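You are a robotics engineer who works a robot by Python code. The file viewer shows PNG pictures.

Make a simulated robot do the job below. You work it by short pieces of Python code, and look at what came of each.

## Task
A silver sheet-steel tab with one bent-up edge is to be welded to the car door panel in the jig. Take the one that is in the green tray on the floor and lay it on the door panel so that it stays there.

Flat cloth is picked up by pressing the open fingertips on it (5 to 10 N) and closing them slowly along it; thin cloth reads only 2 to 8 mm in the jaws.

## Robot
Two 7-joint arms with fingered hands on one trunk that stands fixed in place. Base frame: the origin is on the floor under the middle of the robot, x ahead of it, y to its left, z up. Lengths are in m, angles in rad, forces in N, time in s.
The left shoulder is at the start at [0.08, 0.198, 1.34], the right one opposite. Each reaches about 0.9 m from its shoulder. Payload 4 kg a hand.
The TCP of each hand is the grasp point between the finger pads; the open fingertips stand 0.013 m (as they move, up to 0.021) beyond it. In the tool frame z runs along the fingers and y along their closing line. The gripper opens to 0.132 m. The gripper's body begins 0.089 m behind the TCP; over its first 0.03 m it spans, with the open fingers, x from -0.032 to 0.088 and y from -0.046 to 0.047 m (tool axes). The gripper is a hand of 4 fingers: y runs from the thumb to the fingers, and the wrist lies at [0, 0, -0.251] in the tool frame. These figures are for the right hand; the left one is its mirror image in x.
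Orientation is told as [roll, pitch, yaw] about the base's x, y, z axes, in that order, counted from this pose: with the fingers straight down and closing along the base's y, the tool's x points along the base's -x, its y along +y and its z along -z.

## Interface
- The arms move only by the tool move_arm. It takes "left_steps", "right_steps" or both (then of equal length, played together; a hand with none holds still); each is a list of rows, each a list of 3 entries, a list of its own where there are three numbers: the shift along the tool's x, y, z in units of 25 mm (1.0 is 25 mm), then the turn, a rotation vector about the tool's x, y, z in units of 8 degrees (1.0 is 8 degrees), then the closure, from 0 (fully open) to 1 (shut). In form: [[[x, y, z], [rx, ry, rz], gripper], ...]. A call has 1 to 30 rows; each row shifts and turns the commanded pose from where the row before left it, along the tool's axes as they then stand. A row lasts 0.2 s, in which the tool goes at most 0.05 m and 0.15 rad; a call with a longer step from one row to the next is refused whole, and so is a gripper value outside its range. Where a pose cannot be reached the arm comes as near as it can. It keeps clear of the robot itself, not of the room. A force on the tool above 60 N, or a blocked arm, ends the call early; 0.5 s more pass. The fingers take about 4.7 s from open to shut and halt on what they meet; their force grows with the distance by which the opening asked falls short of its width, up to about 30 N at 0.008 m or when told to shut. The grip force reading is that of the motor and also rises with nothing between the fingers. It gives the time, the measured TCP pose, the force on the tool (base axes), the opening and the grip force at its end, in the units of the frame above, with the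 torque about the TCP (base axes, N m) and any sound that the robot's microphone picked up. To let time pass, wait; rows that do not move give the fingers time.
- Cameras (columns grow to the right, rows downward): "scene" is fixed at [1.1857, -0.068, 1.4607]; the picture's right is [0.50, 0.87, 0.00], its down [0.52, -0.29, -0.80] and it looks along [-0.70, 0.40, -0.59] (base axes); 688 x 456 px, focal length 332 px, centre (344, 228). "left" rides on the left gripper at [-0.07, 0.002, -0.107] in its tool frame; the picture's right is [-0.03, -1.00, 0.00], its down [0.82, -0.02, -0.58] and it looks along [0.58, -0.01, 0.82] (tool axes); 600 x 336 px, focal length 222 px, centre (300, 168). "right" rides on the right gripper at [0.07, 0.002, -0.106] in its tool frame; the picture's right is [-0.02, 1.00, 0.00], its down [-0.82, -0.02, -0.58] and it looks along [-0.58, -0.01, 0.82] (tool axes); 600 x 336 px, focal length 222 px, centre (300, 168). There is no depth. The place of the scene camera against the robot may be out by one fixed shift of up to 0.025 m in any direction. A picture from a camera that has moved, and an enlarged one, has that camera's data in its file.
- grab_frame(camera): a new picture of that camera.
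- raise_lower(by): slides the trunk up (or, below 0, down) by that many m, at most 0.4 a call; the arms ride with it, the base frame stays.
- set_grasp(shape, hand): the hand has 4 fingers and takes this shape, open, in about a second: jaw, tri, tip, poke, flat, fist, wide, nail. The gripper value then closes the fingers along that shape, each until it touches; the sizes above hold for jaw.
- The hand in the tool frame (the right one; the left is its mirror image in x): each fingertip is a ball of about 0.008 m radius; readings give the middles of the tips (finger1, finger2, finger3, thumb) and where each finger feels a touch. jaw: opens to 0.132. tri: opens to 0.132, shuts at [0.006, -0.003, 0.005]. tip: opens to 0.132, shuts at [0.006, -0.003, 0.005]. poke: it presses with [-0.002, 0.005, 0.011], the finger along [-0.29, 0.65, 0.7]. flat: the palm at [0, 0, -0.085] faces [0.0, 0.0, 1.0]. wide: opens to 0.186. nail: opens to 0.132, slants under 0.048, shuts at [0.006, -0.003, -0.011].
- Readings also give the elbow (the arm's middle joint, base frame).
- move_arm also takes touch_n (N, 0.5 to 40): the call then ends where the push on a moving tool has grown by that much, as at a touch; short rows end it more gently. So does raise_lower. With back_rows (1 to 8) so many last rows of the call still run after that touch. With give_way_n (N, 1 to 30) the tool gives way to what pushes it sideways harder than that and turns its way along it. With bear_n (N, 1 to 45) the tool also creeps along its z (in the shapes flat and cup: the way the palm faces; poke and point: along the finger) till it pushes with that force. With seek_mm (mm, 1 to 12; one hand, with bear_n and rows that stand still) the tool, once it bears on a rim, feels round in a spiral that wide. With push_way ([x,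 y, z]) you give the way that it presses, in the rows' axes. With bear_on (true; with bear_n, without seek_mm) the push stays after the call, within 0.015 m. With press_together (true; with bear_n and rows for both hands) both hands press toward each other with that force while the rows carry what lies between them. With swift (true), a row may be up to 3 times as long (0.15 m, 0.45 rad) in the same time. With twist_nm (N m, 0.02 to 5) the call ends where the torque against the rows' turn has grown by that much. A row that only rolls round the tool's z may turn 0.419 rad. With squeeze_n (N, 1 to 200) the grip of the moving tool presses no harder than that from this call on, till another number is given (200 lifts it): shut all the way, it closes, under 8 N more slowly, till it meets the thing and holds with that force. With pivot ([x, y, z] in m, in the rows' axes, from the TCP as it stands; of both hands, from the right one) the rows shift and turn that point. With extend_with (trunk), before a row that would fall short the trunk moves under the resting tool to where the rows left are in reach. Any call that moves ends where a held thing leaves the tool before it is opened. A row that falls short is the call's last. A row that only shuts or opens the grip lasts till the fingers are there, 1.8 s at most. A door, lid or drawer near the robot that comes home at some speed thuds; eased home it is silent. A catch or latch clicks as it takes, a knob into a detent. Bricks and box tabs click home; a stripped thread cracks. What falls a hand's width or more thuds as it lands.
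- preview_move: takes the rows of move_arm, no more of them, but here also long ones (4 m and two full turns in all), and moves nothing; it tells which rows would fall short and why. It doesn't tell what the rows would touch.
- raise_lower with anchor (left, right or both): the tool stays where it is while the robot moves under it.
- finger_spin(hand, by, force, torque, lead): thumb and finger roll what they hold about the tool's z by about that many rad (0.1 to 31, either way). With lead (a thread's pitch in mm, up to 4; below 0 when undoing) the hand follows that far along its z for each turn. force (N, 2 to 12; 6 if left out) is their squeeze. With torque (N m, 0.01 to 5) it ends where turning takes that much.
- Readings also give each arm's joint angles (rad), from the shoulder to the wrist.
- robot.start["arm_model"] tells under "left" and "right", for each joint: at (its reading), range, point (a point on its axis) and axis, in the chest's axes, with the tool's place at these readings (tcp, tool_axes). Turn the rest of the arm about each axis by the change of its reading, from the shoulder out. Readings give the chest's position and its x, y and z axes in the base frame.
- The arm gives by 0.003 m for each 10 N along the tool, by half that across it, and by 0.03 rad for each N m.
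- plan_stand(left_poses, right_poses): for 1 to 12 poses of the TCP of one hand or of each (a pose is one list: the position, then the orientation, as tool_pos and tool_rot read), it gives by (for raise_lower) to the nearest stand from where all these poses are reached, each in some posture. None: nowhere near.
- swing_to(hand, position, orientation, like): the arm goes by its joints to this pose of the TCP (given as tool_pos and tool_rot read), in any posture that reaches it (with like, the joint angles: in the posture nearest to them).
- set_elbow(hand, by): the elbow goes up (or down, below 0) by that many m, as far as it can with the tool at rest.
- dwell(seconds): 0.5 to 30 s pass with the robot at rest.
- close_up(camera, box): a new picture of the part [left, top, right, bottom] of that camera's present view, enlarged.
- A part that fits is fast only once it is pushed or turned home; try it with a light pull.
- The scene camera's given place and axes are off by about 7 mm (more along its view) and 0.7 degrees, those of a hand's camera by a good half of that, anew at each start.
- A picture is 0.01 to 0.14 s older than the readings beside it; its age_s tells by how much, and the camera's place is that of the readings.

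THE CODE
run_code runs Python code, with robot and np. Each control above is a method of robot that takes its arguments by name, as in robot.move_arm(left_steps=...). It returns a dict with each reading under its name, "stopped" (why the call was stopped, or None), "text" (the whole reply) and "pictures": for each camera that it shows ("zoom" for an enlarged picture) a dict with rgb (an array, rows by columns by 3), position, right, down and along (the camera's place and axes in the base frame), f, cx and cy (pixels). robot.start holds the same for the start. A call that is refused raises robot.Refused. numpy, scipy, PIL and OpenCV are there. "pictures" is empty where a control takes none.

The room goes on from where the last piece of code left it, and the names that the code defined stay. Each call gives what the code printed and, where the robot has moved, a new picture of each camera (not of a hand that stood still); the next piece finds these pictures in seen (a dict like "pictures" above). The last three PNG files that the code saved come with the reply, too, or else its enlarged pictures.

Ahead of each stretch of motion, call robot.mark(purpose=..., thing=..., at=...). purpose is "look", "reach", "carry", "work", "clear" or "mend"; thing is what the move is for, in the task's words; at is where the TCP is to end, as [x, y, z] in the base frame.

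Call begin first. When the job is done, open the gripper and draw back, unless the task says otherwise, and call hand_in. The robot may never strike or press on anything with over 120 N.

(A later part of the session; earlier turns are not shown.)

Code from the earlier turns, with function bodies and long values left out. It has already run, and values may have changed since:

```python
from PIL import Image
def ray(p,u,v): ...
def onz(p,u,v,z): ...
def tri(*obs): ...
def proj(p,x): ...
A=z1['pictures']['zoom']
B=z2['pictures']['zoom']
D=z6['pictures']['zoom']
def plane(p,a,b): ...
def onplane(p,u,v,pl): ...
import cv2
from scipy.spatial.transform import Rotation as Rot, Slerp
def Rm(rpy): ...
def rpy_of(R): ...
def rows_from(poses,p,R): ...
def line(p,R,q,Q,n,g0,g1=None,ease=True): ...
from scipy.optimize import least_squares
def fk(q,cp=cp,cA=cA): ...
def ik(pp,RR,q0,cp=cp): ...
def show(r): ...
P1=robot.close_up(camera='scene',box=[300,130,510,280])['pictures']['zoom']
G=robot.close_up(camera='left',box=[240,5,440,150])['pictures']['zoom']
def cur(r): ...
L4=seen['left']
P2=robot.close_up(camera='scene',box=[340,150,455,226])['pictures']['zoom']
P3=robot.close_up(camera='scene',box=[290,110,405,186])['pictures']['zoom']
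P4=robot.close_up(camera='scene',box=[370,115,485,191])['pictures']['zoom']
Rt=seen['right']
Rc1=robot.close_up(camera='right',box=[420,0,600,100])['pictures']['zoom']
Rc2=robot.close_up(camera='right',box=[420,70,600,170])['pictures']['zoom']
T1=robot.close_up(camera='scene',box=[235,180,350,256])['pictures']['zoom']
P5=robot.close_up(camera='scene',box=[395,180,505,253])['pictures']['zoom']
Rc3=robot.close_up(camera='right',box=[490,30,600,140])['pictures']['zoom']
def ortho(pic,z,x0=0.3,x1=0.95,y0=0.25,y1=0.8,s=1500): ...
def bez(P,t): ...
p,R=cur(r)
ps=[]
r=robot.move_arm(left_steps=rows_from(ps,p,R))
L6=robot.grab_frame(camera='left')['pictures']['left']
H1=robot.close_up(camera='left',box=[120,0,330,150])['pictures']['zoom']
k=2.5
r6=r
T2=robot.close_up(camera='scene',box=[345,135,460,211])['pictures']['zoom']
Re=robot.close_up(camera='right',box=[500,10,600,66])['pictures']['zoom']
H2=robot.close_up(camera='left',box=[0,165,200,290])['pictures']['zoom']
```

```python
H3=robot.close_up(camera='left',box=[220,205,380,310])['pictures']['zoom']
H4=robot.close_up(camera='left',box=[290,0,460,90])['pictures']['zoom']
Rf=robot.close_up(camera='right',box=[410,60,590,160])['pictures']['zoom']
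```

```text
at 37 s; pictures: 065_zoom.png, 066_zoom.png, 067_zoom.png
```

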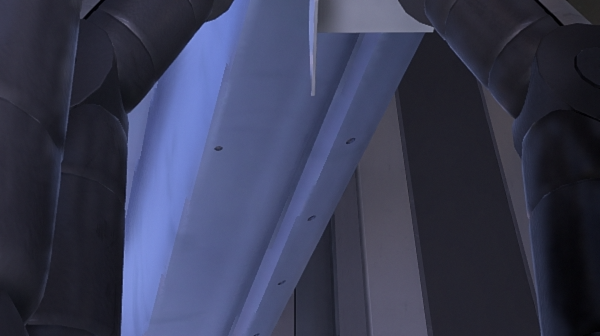

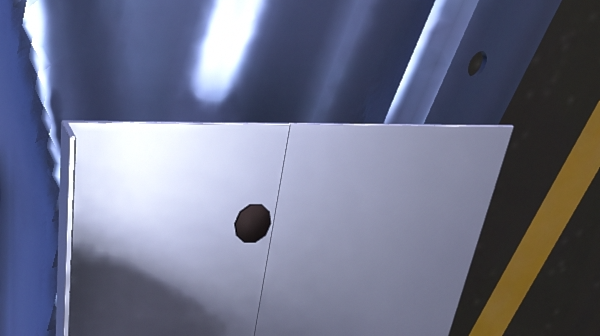

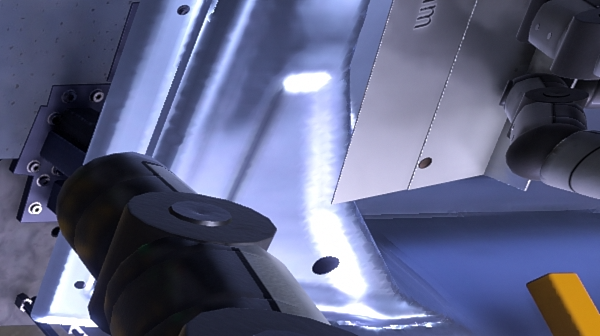

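```python
def corr(pic,d):
    Cm=np.array([pic['right'],pic['down'],pic['along']]).T
    C2=Cm@Rot.from_rotvec(d[3:]).as_matrix()
    o=dict(pic);o['position']=pic['position']+Cm@d[:3];o['right'],o['down'],o['along']=C2.T
    return o
# tab points (tab frame ~ tool frame): a: x=-0.06 (camera side), b: x=+0.06
TP=dict(fa=(-.06,-.06,0),fb=(.06,-.06,0),ta=(-.06,0,-.02),tb=(.06,0,-.02),ha=(-.048,-.027,0),hb=(.048,-.027,0),ba=(-.06,0,0))
pose5=(np.array([0.4728,0.1522,0.9287]),Rm([0,0.001,1.572]));pose6=cur(r6)
hand_obs=[('s',T1,pose5,dict(fa=(484,327),fb=(227,412),ta=(426,223),tb=(174,300),ha=(429,294),hb=(226,359))),
('s',T2,pose6,dict(fa=(383,350),fb=(134,229),ta=(498,243),tb=(244,135),ha=(416,302),hb=(216,209),ba=(490,292))),
('r',Re,pose6,dict(fb=(221,120),hb=(392,139))),('r',Rf,pose6,dict(fa=(332,204),ha=(425,162),ta=(527,190))),
('l',H4,pose6,dict(fa=(513,126),ha=(252.5,223),ba=(63,122),ta=(73,136))),('l',H3,pose6,dict(tb=(313,96)))]
floor_obs=[('s',A,dict(tb=(223,225),ta=(377,143),fb=(259,316),fa=(415,230),hb=(255,263),ha=(380,196))),
('l',B,dict(fb=(379,126),fa=(226,123),hb=(360,170),ha=(240.5,167))),
('l',G,dict(ha=(283,68),hb=(262.5,288),fa=(370,35),fb=(324,309),tb=(209,326))),
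('l',L4,dict(ha=(362.5,63.5),fa=(436,37)))]
feat=dict(
hA=[('r',Rc1,220,29),('s',P2,107,325)],hB=[('r',Rc1,152,213),('s',P2,206,419),('l',D,42,255)],
hC=[('l',H4,477,63),('s',P1,311,329)],hD=[('r',Rc2,48,255),('s',P1,382,398)],big=[('r',Rc2,293,236),('s',P5,407,304)],
ridgehole=[('l',H3,218,148),('s',P2,52,105)],hZ=[('l',H3,350,141),('s',P3,170,338)],hY=[('l',H3,312,217),('s',P3,109,282)],
little=[('l',H1,326,225),('r',Re,230,64)],
p1=[('l',H2,92,104),('s',P4,404,234)],p2=[('l',H2,177,142),('s',P4,325,231)],p3=[('l',H2,128,172),('s',P4,336,193)],p4=[('l',H2,226,274),('s',P4,181,135)])
names=list(feat);x0=np.r_[np.zeros(18),[0,0,0.017,0,0,0],[0.471,0.152,0.004,np.pi/2],np.concatenate([tri(*[o[1:] for o in feat[n]])[0] for n in names])]
def res(x,verbose=False):
    cam=dict(s=x[0:6],l=x[6:12],r=x[12:18]);out=[]
    def e(c,pic,X,uv,tag):
        o,d=ray(corr(pic,cam[c]),*uv);v=X-o;dist=np.linalg.norm(v);er=np.cross(d,v)
        if verbose: print(tag,c,round(np.linalg.norm(er)*1000,1),end='; ')
        out.append(er/(0.0007+0.0015*dist))
    Rt_=Rot.from_rotvec(x[21:24]).as_matrix()
    for c,pic,(pp,RR),ob in hand_obs:
        for k_,uv in ob.items(): e(c,pic,pp+RR@(x[18:21]+Rt_@np.array(TP[k_])),uv,k_)
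    for c,pic,ob in floor_obs:
        for k_,uv in ob.items(): e(c,pic,x[24:27]+Rm([0,0,x[27]])@np.array(TP[k_]),uv,'F'+k_)
    for i,n in enumerate(names):
        for c,pic,u,v in feat[n]: e(c,pic,x[28+3*i:31+3*i],(u,v),n)
    out+= [x[0:3]/0.015,x[3:6]/0.012,x[6:9]/0.004,x[9:12]/0.007,x[12:15]/0.004,x[15:18]/0.007,[(x[26]-0.004)/0.002],[x[19]/0.0005]]
    return np.concatenate(out)
sol=least_squares(res,x0,loss='soft_l1',x_scale=0.01);X=sol.x;res(X,True);print()
cam=dict(s=X[0:6],l=X[6:12],r=X[12:18]);print(cam,X[18:24],X[24:28])
for i,n in enumerate(names): print(n,X[28+3*i:31+3*i])
```

```text
fa s 1.4; fb s 0.6; ta s 1.1; tb s 0.6; ha s 0.8; hb s 0.9; fa s 0.4; fb s 1.8; ta s 1.0; tb s 1.8; ha s 0.7; hb s 0.7; ba s 0.4; fb r 0.3; hb r 0.8; fa r 0.5; ha r 0.8; ta r 0.3; fa l 0.1; ha l 0.2; ba l 0.1; ta l 0.3; tb l 0.2; Ftb s 1.7; Fta s 1.2; Ffb s 1.3; Ffa s 0.5; Fhb s 0.7; Fha s 0.4; Ffb l 0.4; Ffa l 0.4; Fhb l 0.4; Fha l 0.1; Fha l 0.7; Fhb l 0.5; Ffa l 0.5; Ffb l 0.4; Ftb l 0.4; Fha l 0.4; Ffa l 0.2; hA r 0.5; hA s 0.8; hB r 0.7; hB s 0.2; hB l 0.3; hC l 0.2; hC s 0.4; hD r 0.1; hD s 0.1; big r 0.0; big s 0.0; ridgehole l 0.4; ridgehole s 1.2; hZ l 1.8; hZ s 36.5; hY l 1.9; hY s 32.8; little l 0.6; little r 1.2; p1 l 0.3; p1 s 0.8; p2 l 0.2; p2 s 0.5; p3 l 0.2; p3 s 0.5; p4 l 0.6; p4 s 1.4; 
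{'s': array([ 0.002 ,  0.0011,  0.0196, -0.0032, -0.0126, -0.0066]), 'l': array([-0.0043,  0.0007,  0.0006, -0.0043,  0.0003,  0.0051]), 'r': array([-0.0017,  0.0001,  0.0022,  0.0027, -0.001 ,  0.002 ])} [ 0.0006  0.0001  0.0149 -0.0073  0.002  -0.0132] [0.4693 0.1506 0.0046 1.5713]
hA [0.5887 0.3025 1.0101]
hB [0.6645 0.302  1.0107]
hC [0.7425 0.3008 1.0115]
hD [0.8215 0.2991 1.0107]
big [0.8014 0.4257 1.0299]
ridgehole [0.4268 0.3688 1.0249]
hZ [0.3954 0.2932 0.9913]
hY [0.3166 0.2954 0.9921]
little [0.6113 0.4576 0.9353]
p1 [0.3442 0.792  0.94  ]
p2 [0.32   0.7483 0.9425]
p3 [0.2702 0.7999 0.938 ]
p4 [0.1537 0.7636 0.9448]
at 37 s; pictures: none, as the robot has not moved
```

```python
feat['hZ']=[('l',H3,350,141),('s',P3,232,401)];feat['hY']=[('l',H3,312,217),('s',P3,170,338)]
sol=least_squares(res,X,loss='soft_l1',x_scale=0.01);X=sol.x
cam=dict(s=X[0:6],l=X[6:12],r=X[12:18]);print(sol.cost,cam,X[18:24])
for i,n in enumerate(names): print(n,X[28+3*i:31+3*i])
def grid(im,x0,x1,y0,y1,s):
    for x in np.arange(np.ceil(x0/0.05)*0.05,x1,0.05):
        u=int((x-x0)*s);cv2.line(im,(u,0),(u,im.shape[0]),(255,200,0),1);cv2.putText(im,'%.2f'%x,(u+2,14),0,0.45,(255,0,0),1)
    for y in np.arange(np.ceil(y0/0.05)*0.05,y1,0.05):
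        v=int((y1-y)*s);cv2.line(im,(0,v),(im.shape[1],v),(255,200,0),1);cv2.putText(im,'%.2f'%y,(2,v-2),0,0.45,(255,0,0),1)
    return im
bx=(0.45,0.9,0.27,0.52,2000)
Image.fromarray(np.vstack([grid(ortho(corr(P1,cam['s']),1.027,*bx),*bx),grid(ortho(corr(Rc3,cam['r']),1.027,*bx)*0+ortho(corr(Rt,cam['r']),1.027,*bx),*bx)])).save('o1.png')
bx=(0.5,0.85,0.36,0.7,2000)
Image.fromarray(np.hstack([grid(ortho(corr(H1,cam['l']),0.935,*bx),*bx),grid(ortho(corr(Rc3,cam['r']),0.935,*bx),*bx)])).save('o2.png')
bx=(0.05,0.75,0.36,1.05,1200)
Image.fromarray(grid(ortho(corr(P1,cam['s']),0.938,*bx),*bx)).save('o3.png')
```

```text
6.409006961989506 {'s': array([ 0.0013,  0.0011,  0.0171, -0.0025, -0.0123, -0.0068]), 'l': array([-0.0044,  0.0012,  0.001 , -0.0034,  0.0009,  0.0045]), 'r': array([-0.0017,  0.    ,  0.0015,  0.0025, -0.0009,  0.0018])} [ 0.001   0.0002  0.0144 -0.0066  0.0011 -0.0137]
hA [0.5882 0.3023 1.0109]
hB [0.6639 0.302  1.0108]
hC [0.7421 0.3009 1.0118]
hD [0.8213 0.2993 1.0109]
big [0.8012 0.4262 1.0301]
ridgehole [0.427  0.3686 1.0254]
hZ [0.4288 0.3037 1.0128]
hY [0.3581 0.3057 1.0138]
little [0.611  0.4574 0.9357]
p1 [0.3568 0.7782 0.9496]
p2 [0.3326 0.7365 0.9514]
p3 [0.2893 0.782  0.9503]
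p4 [0.1614 0.7577 0.949 ]
at 37 s; pictures: o1.png, o2.png, o3.png
```

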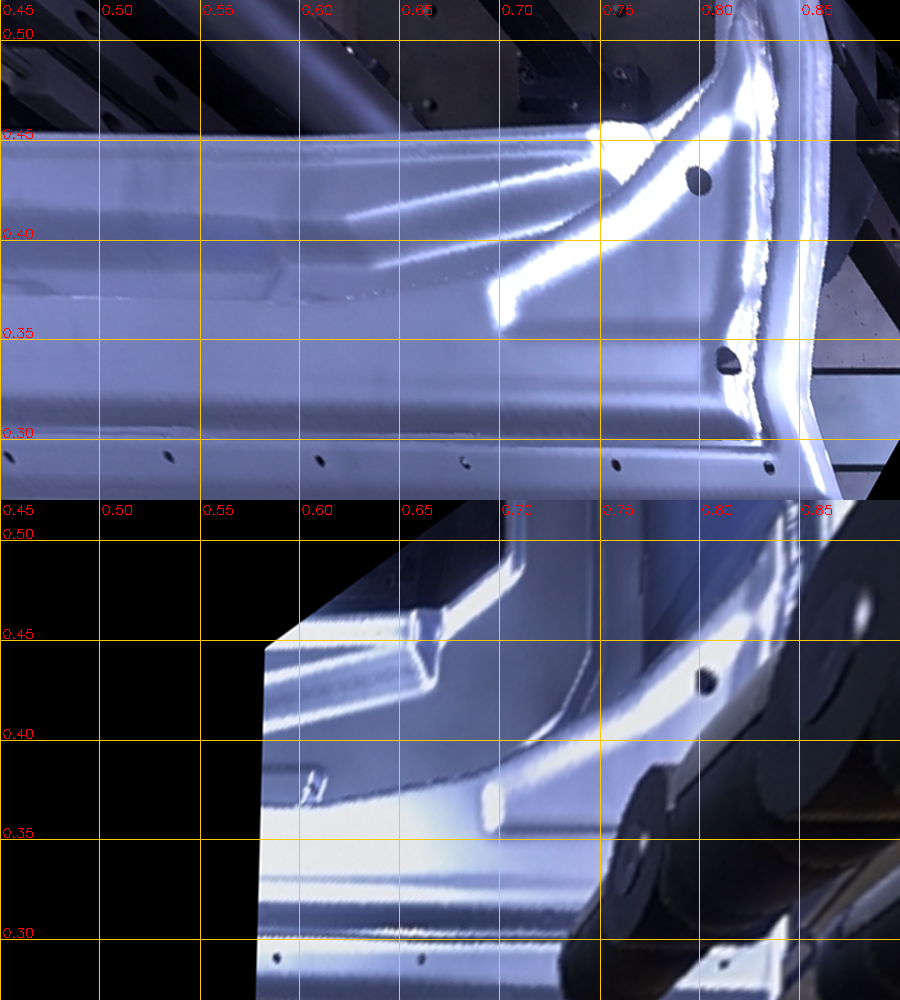

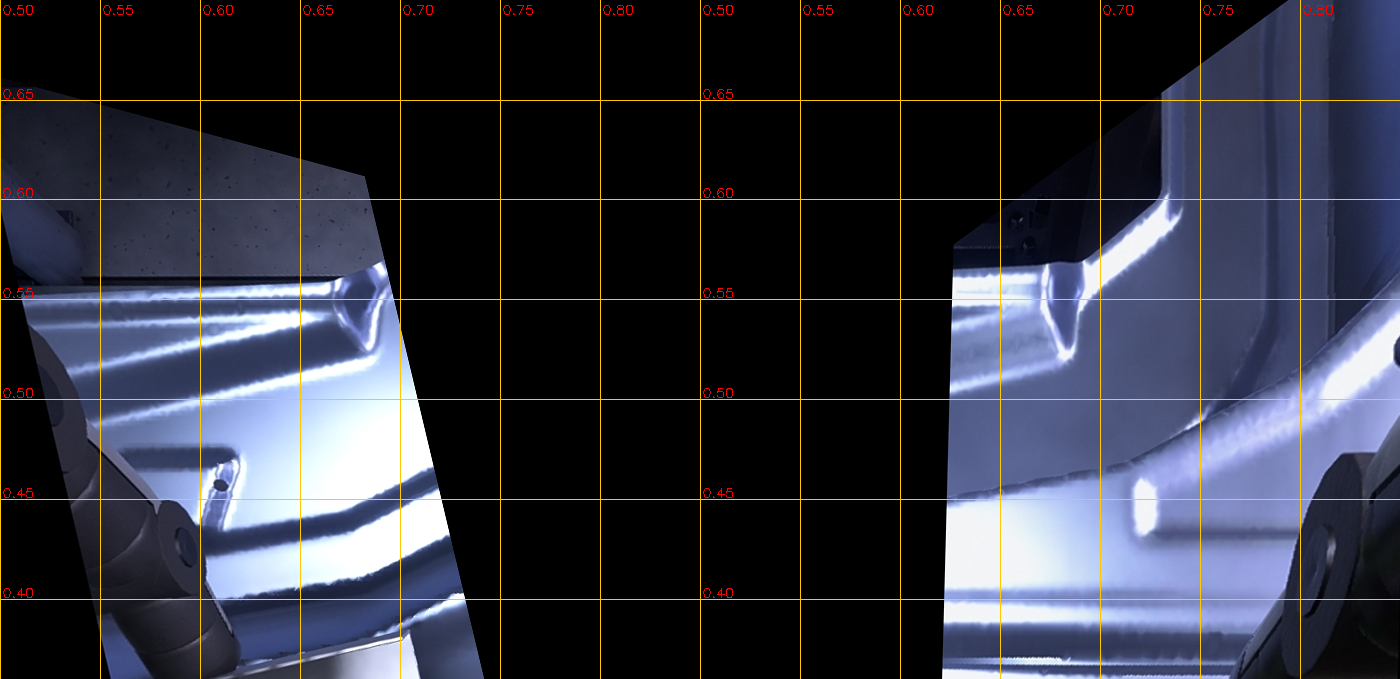

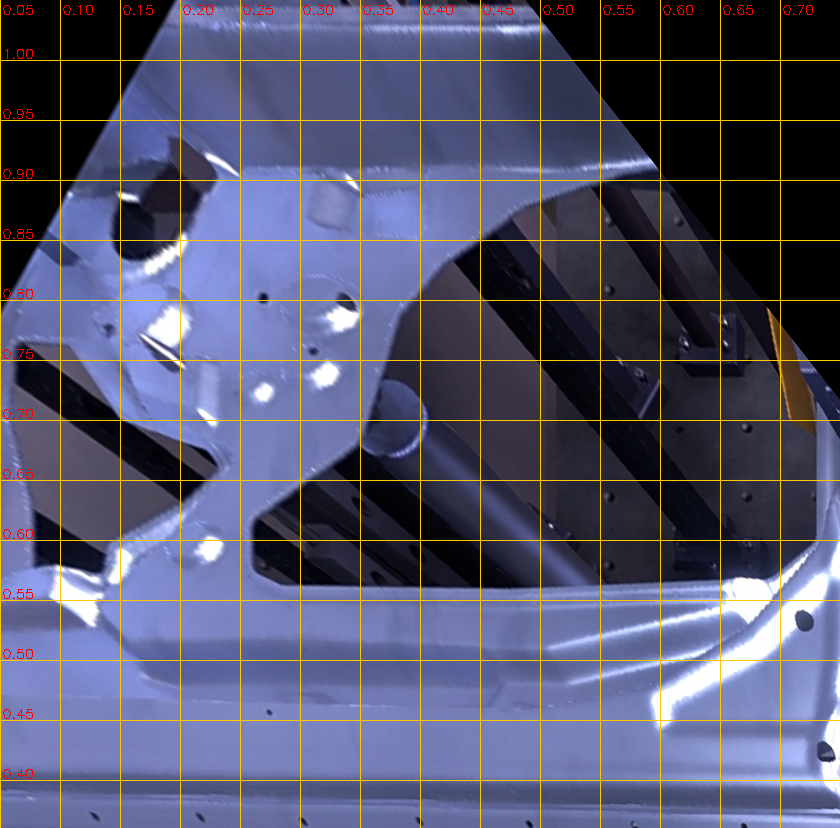

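```python
bx=(0.30,0.85,0.27,0.42,2400)
o1=np.maximum(ortho(corr(H3,cam['l']),1.025,*bx),ortho(corr(H4,cam['l']),1.025,*bx))
Image.fromarray(np.vstack([grid(o1,*bx),grid(ortho(corr(P1,cam['s']),1.025,*bx),*bx),grid(np.maximum(ortho(corr(Rc1,cam['r']),1.025,*bx),ortho(corr(Rc2,cam['r']),1.025,*bx)),*bx)])).save('o4.png')
p,R=cur(r)
for x in [0.66,0.67,0.68,0.69]:
    ps=line(p,R,np.array([x,0.38,1.03]),Rm([0,0,np.radians(6)]),6,1)
    print(x,robot.preview_move(left_steps=rows_from(ps,p,R))['text'].split('\n')[0],ik(ps[-1][0],ps[-1][1],np.array(r['left_joint angles']),np.array(r['chest position'])))
```

```text
0.66 every row is in reach (array([ 0.3039,  0.871 ,  0.4447,  0.3296,  2.4699,  2.0184, -2.4421]), np.float64(7.257499334951305e-05))
0.67 every row is in reach (array([ 0.2991,  0.9728,  0.3271,  0.3098,  2.4975,  1.9663, -2.4096]), np.float64(0.00018201115312336692))
0.68 every row is in reach (array([ 0.2944,  1.1057,  0.1621,  0.297 ,  2.5302,  1.9019, -2.3722]), np.float64(0.0004691179702018518))
0.69 every row is in reach (array([ 0.2898,  1.3382, -0.1627,  0.3205,  2.5801,  1.7981, -2.3178]), np.float64(0.007061376759520474))
at 37 s; pictures: scene, o4.png
```

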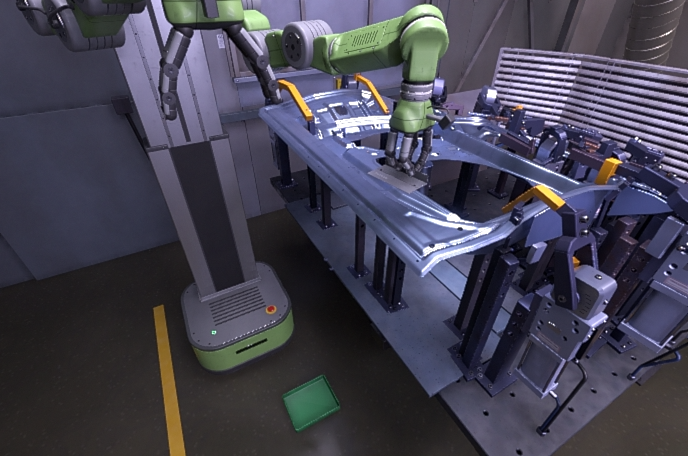

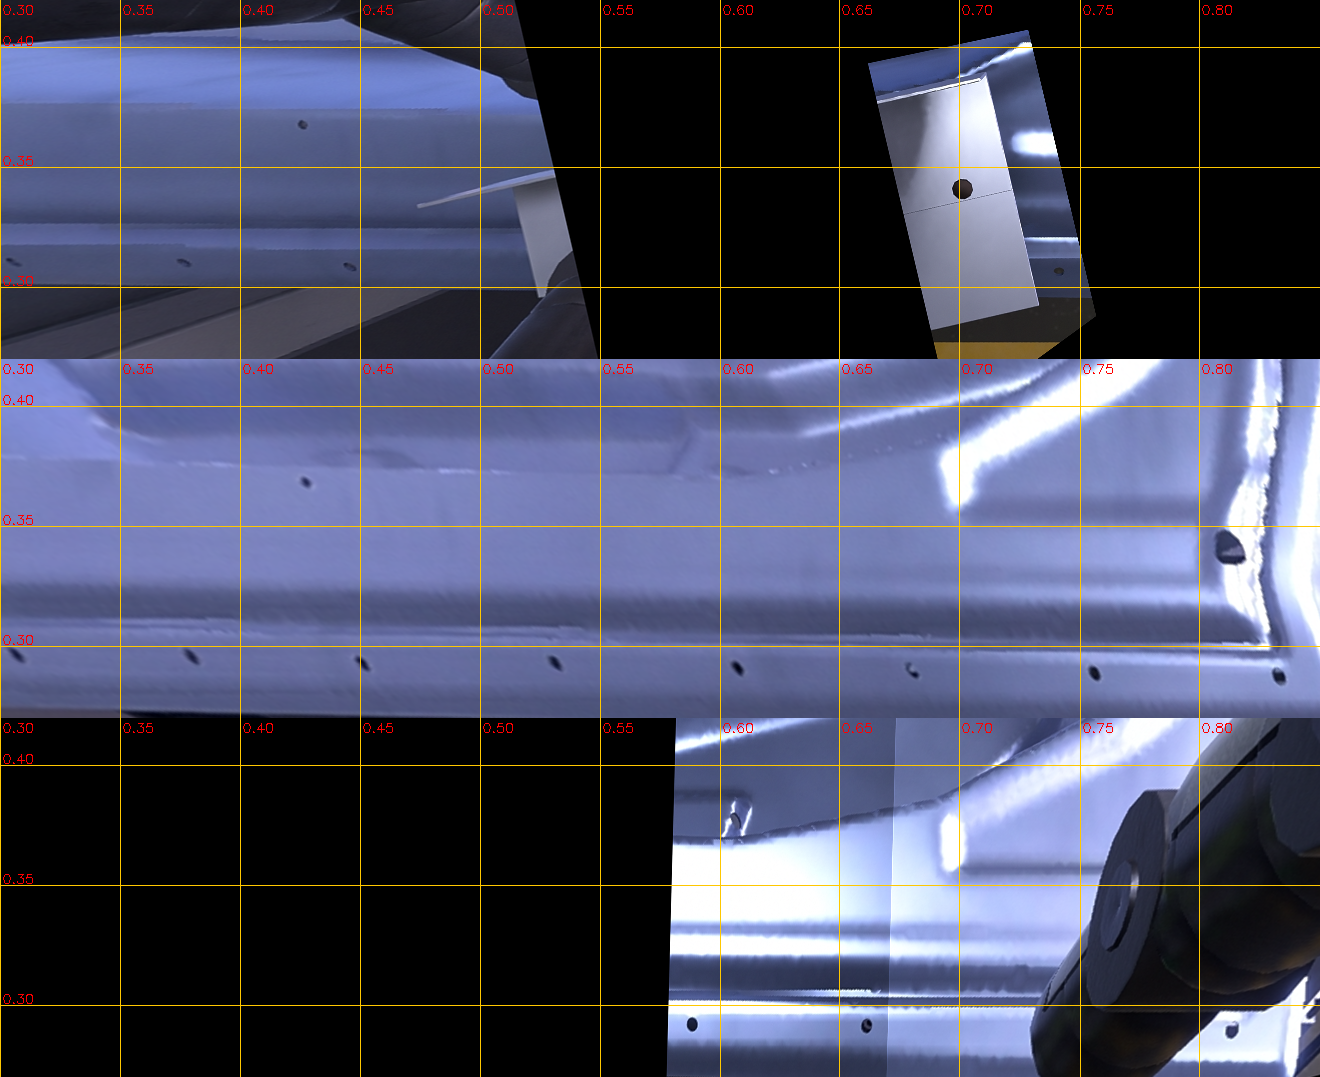

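```python
robot.mark(purpose='carry',thing='sheet-steel tab onto the door panel',at=[0.665,0.379,1.040])
p,R=cur(r)
r=robot.move_arm(left_steps=rows_from(line(p,R,np.array([0.665,0.379,1.054]),Rm([0,0,np.radians(5)]),7,1),p,R));show(r)
if not r['stopped'] and abs(r['left_ft_force'][2])<3:
    r=robot.move_arm(left_steps=[[[0,0,0.06],[0,0,0],1.0]]*15,touch_n=2.0);show(r)
T3=robot.close_up(camera='scene',box=[335,165,450,241])['pictures']['zoom']
Rg=robot.close_up(camera='right',box=[420,0,600,110])['pictures']['zoom']
```

```text
stopped None
time_s 39.1
left_tool_pos [0.6668, 0.3786, 1.0525]
left_tool_rot [0.005, -0.002, 0.095]
left_ft_force [0.1, 0.6, 0.1]
left_moment [0.02, 0.01, -0.02]
left_gripper_width 0.0
left_grip_force 25.3
left_fingertips [[-0.0183, 0.0057, 0.0044], [0.0186, 0.0051, 0.004], [0.0181, -0.0049, 0.0039], [-0.019, -0.0041, 0.0038]]
left_joint angles [0.297, 0.869, 0.501, 0.332, 2.426, 2.091, -2.485]
left_elbow [0.3676, 0.284, 1.3023]
chest position [0.0049, 0.0015, 1.4089]
left_touch [[-0.0179, 0.0016, 0.0047], [0.0185, 0.001, 0.0032], [0.0183, 0.0, 0.0046], [-0.018, 0.0001, 0.0043]]
stopped stopped in row 11 (left hand): the force on the tool changed by as much as was asked; the commanded pose now lies on the row's line, as far along as the tool got
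time_s 41.8
left_tool_pos [0.6662, 0.3791, 1.0404]
left_tool_rot [0.003, 0.0, 0.086]
left_ft_force [0.3, -1.0, -0.5]
left_moment [-0.01, 0.01, -0.01]
left_gripper_width 0.0
left_grip_force 24.9
left_fingertips [[-0.0183, 0.0057, 0.0044], [0.0186, 0.0051, 0.004], [0.0181, -0.0049, 0.0039], [-0.019, -0.0041, 0.0038]]
left_joint angles [0.297, 0.871, 0.469, 0.339, 2.443, 2.058, -2.477]
left_elbow [0.3675, 0.2875, 1.2999]
chest position [0.0049, 0.0016, 1.4089]
left_touch [[-0.0201, 0.0007, 0.0036], [0.0177, 0.0004, 0.004], [0.018, 0.0001, 0.0041], [-0.018, 0.0001, 0.0037]]
at 42 s; pictures: scene, left, 075_zoom.png, 076_zoom.png
```

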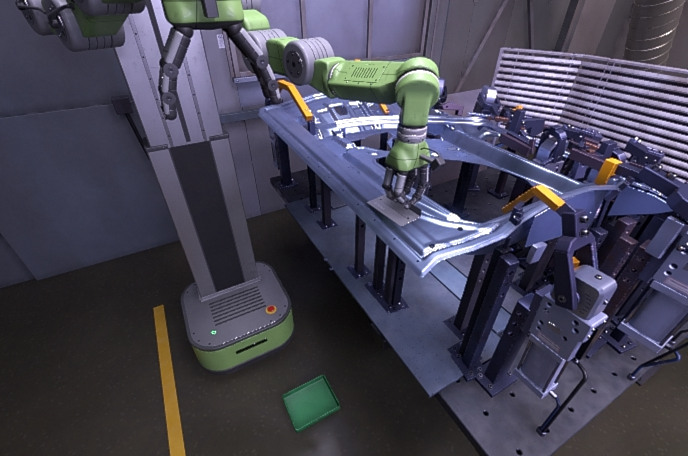

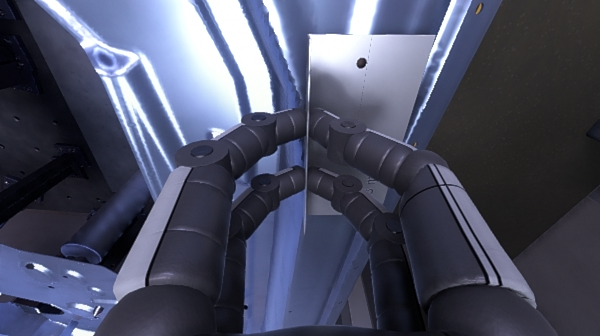

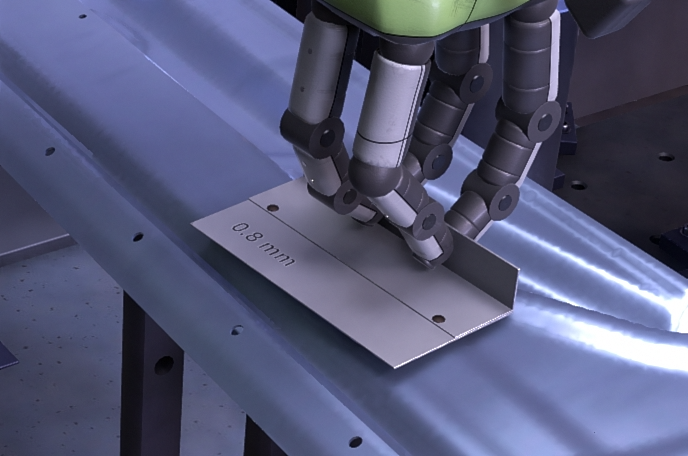

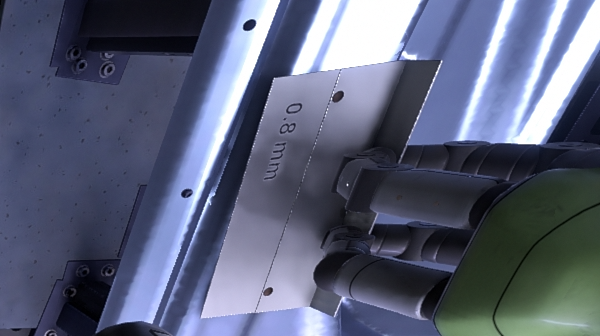

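```python
robot.mark(purpose='clear',thing='sheet-steel tab on the door panel',at=[0.666,0.379,1.040])
r=robot.move_arm(left_steps=[[[0,0,0],[0,0,0],g] for g in [0.97,0.94,0.91,0.88]]);show(r)
T4=robot.close_up(camera='scene',box=[335,165,450,241])['pictures']['zoom']
Rh=robot.close_up(camera='right',box=[420,0,600,110])['pictures']['zoom']
H5=robot.close_up(camera='left',box=[200,20,480,230])['pictures']['zoom']
```

```text
stopped None
time_s 44.4
left_tool_pos [0.6636, 0.3774, 1.0422]
left_tool_rot [0.003, -0.001, 0.086]
left_ft_force [0.2, 0.1, -0.1]
left_moment [0.04, -0.02, -0.05]
left_gripper_width 0.0144
left_grip_force 0.1
left_fingertips [[-0.018, 0.0165, 0.0063], [0.018, 0.016, 0.0048], [0.0178, -0.016, 0.0051], [-0.018, -0.0163, 0.0055]]
left_joint angles [0.297, 0.848, 0.494, 0.344, 2.438, 2.07, -2.484]
left_elbow [0.3645, 0.2867, 1.2971]
chest position [0.0047, 0.0014, 1.4089]
at 44 s; pictures: scene, left, 079_zoom.png, 080_zoom.png, 081_zoom.png
```

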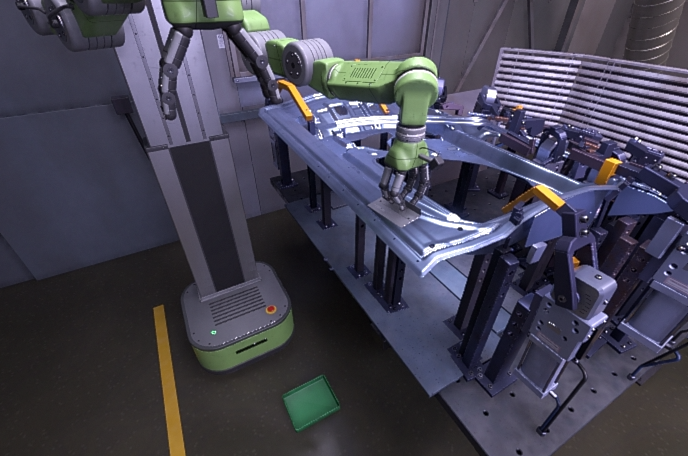

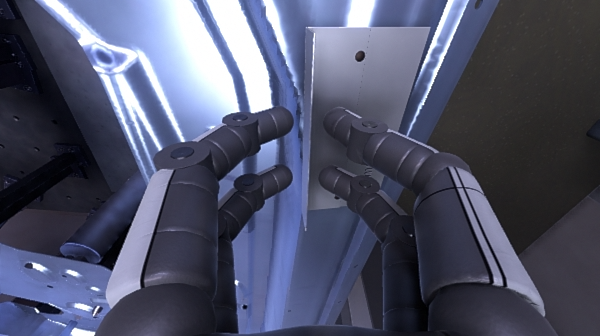

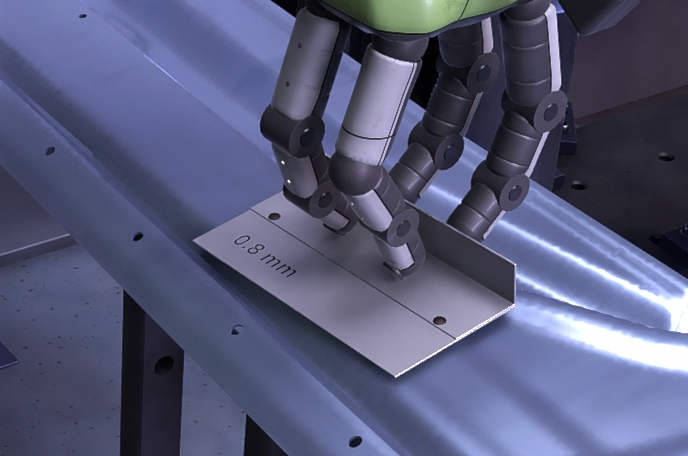

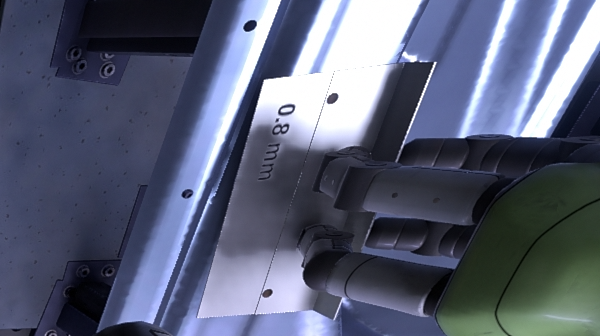

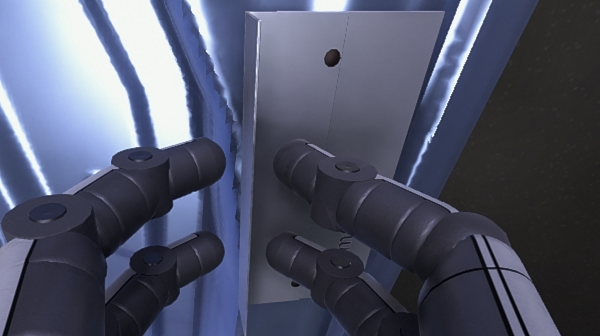

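```python
obs=[('s',T4,dict(fa=(396,377),fb=(193,240),ta=(515,264),ba=(514,304),ha=(439,320),hb=(274,216))),('r',Rh,dict(fa=(198,318),fb=(264,79),ha=(267,293),hb=(332,98),tb=(436,62))),('l',H5,dict(fa=(445,11),ha=(332.5,58),ba=(245,11)))]
def f(x):
    RR=Rm(x[3:]);out=[]
    for c,pic,ob in obs:
        for k_,uv in ob.items():
            o,d=ray(corr(pic,cam[c]),*uv);out.append(np.cross(d,x[:3]+RR@np.array(TP[k_])-o))
    return np.concatenate(out)*1000
s=least_squares(f,[0.665,0.379,1.025,0,0,0.1]);print(s.x[:3],np.degrees(s.x[3:]),np.abs(s.fun).max(),'COM',s.x[:3]+Rm(s.x[3:])@np.array([0,-0.0225,-0.0025]))
import time
time.sleep(2.8)
t=robot.close_up(camera='scene',box=[335,165,450,241]);T5=t['pictures']['zoom']
def shift(a,b,box):
    g=lambda im:cv2.cvtColor(np.ascontiguousarray(im['rgb']),cv2.COLOR_RGB2GRAY)[box[1]:box[3],box[0]:box[2]].astype(np.float32)
    return cv2.phaseCorrelate(g(a),g(b),cv2.createHanningWindow((box[2]-box[0],box[3]-box[1]),cv2.CV_32F))
print(shift(T4,T5,(190,200,318,296)),shift(T4,T5,(370,300,466,396)))
```

```text
[0.6653 0.3789 1.0288] [ 8.005  -2.2966  5.5194] 1.6131328454850065 COM [0.6675 0.3564 1.0281]
((-0.03113979008003298, -0.025458374893979396), 0.9938562602425615) ((0.028603948764171605, 0.024522931489336486), 0.9562105437119802)
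at 44 s; pictures: 083_zoom.png
```

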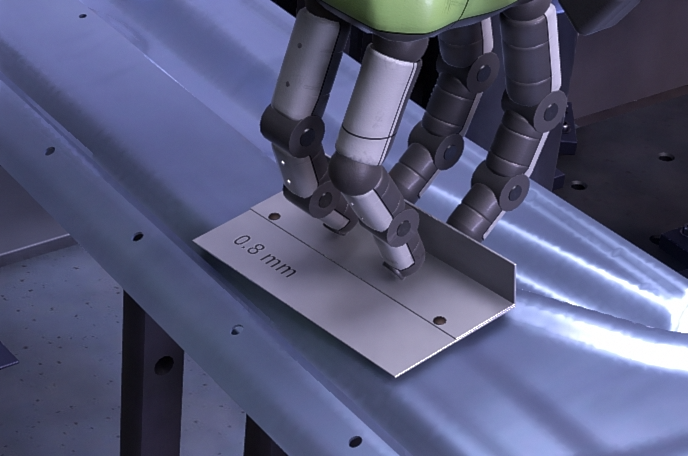

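```python
p,R=cur(r)
end=np.array([0.61,0.31,1.15])
ctrl=[p,p+[0,0,0.06],p+[-0.01,-0.01,0.105],end]
n=14;ps=[]
for i in range(1,n+1):
    t=i/n;s_=0.4*t+0.6*(3*t*t-2*t**3)
    ps.append((bez(ctrl,s_),R,0.88 if i<=2 else 0.88-0.5*(i-2)/(n-2)))
rows=rows_from(ps,p,R)
pv=robot.preview_move(left_steps=rows)['text'];print(pv)
if pv.startswith('every'):
    robot.mark(purpose='clear',thing='sheet-steel tab on the door panel',at=list(map(float,end)))
    r=robot.move_arm(left_steps=rows);show(r)
    T6=robot.close_up(camera='scene',box=[335,165,450,241])['pictures']['zoom']
    d=robot.dwell(seconds=3);print(d['time_s'],[ (k_,d[k_]) for k_ in d if 'sound' in k_])
    T7=robot.close_up(camera='scene',box=[335,165,450,241])['pictures']['zoom']
    Ri=robot.close_up(camera='right',box=[420,0,600,110])['pictures']['zoom']
    for T in (T6,T7): print(shift(T4,T,(190,210,290,290)),shift(T4,T,(370,300,466,396)))
```

```text
every row is in reach
left fingertips at the last pose, as now bent (base frame): [[0.627, 0.327, 1.144], [0.591, 0.324, 1.145], [0.594, 0.292, 1.145], [0.63, 0.295, 1.144]]
stopped None
time_s 47.6
left_tool_pos [0.6111, 0.3099, 1.1501]
left_tool_rot [0.003, -0.001, 0.086]
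left_ft_force [-0.7, -0.7, 0.3]
left_moment [-0.01, 0.01, 0.0]
left_gripper_width 0.0813
left_grip_force 0.1
left_fingertips [[-0.0181, 0.0492, 0.0063], [0.0181, 0.0482, 0.005], [0.0179, -0.0478, 0.0049], [-0.0177, -0.0478, 0.0056]]
left_joint angles [0.206, 0.492, 1.234, 0.225, 2.126, 2.534, -2.704]
left_elbow [0.3161, 0.2451, 1.3229]
chest position [0.0049, 0.0025, 1.4099]
50.6 []
((0.06827056325660408, -0.021029919898815308), 0.95358442902565) ((-0.13311647313203423, -0.15245887923956758), 0.9806561746324102)
((0.0324706527304528, -0.016463869139599296), 0.9590712723135948) ((-0.09001301014782115, -0.1425349875631241), 0.9758877472227646)
at 51 s; pictures: scene, left, 086_zoom.png, 088_zoom.png, 089_zoom.png
```

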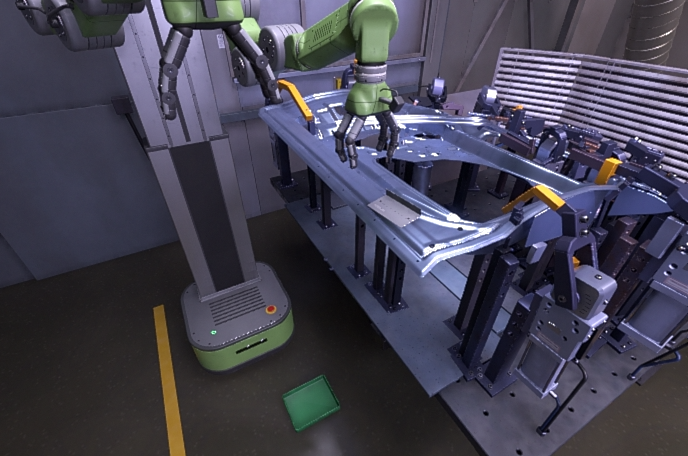

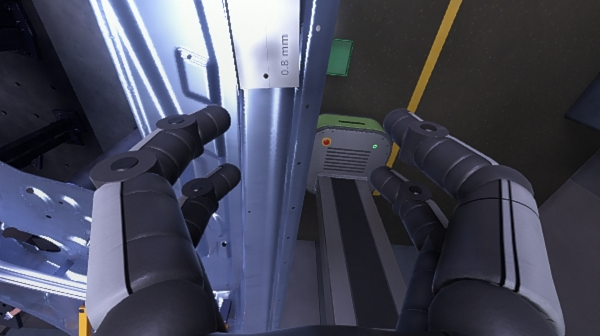

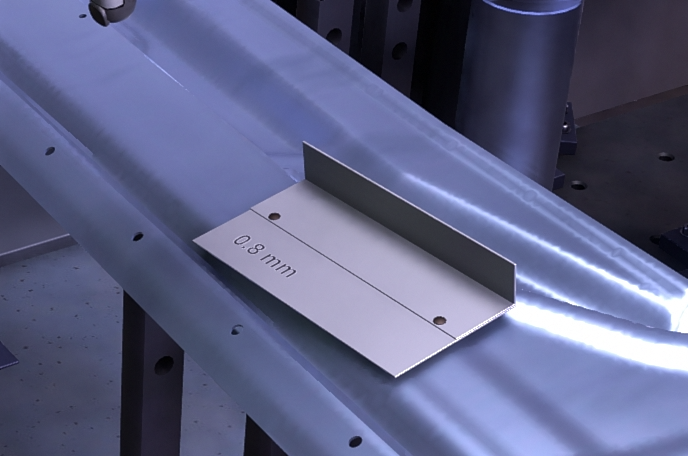

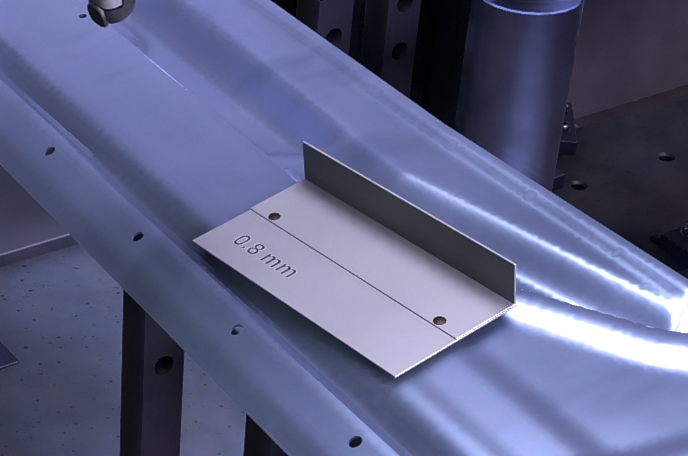

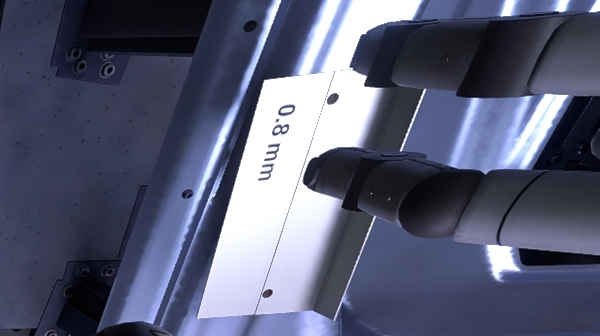

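Request:
hand_in()

```text
Handed in.
```

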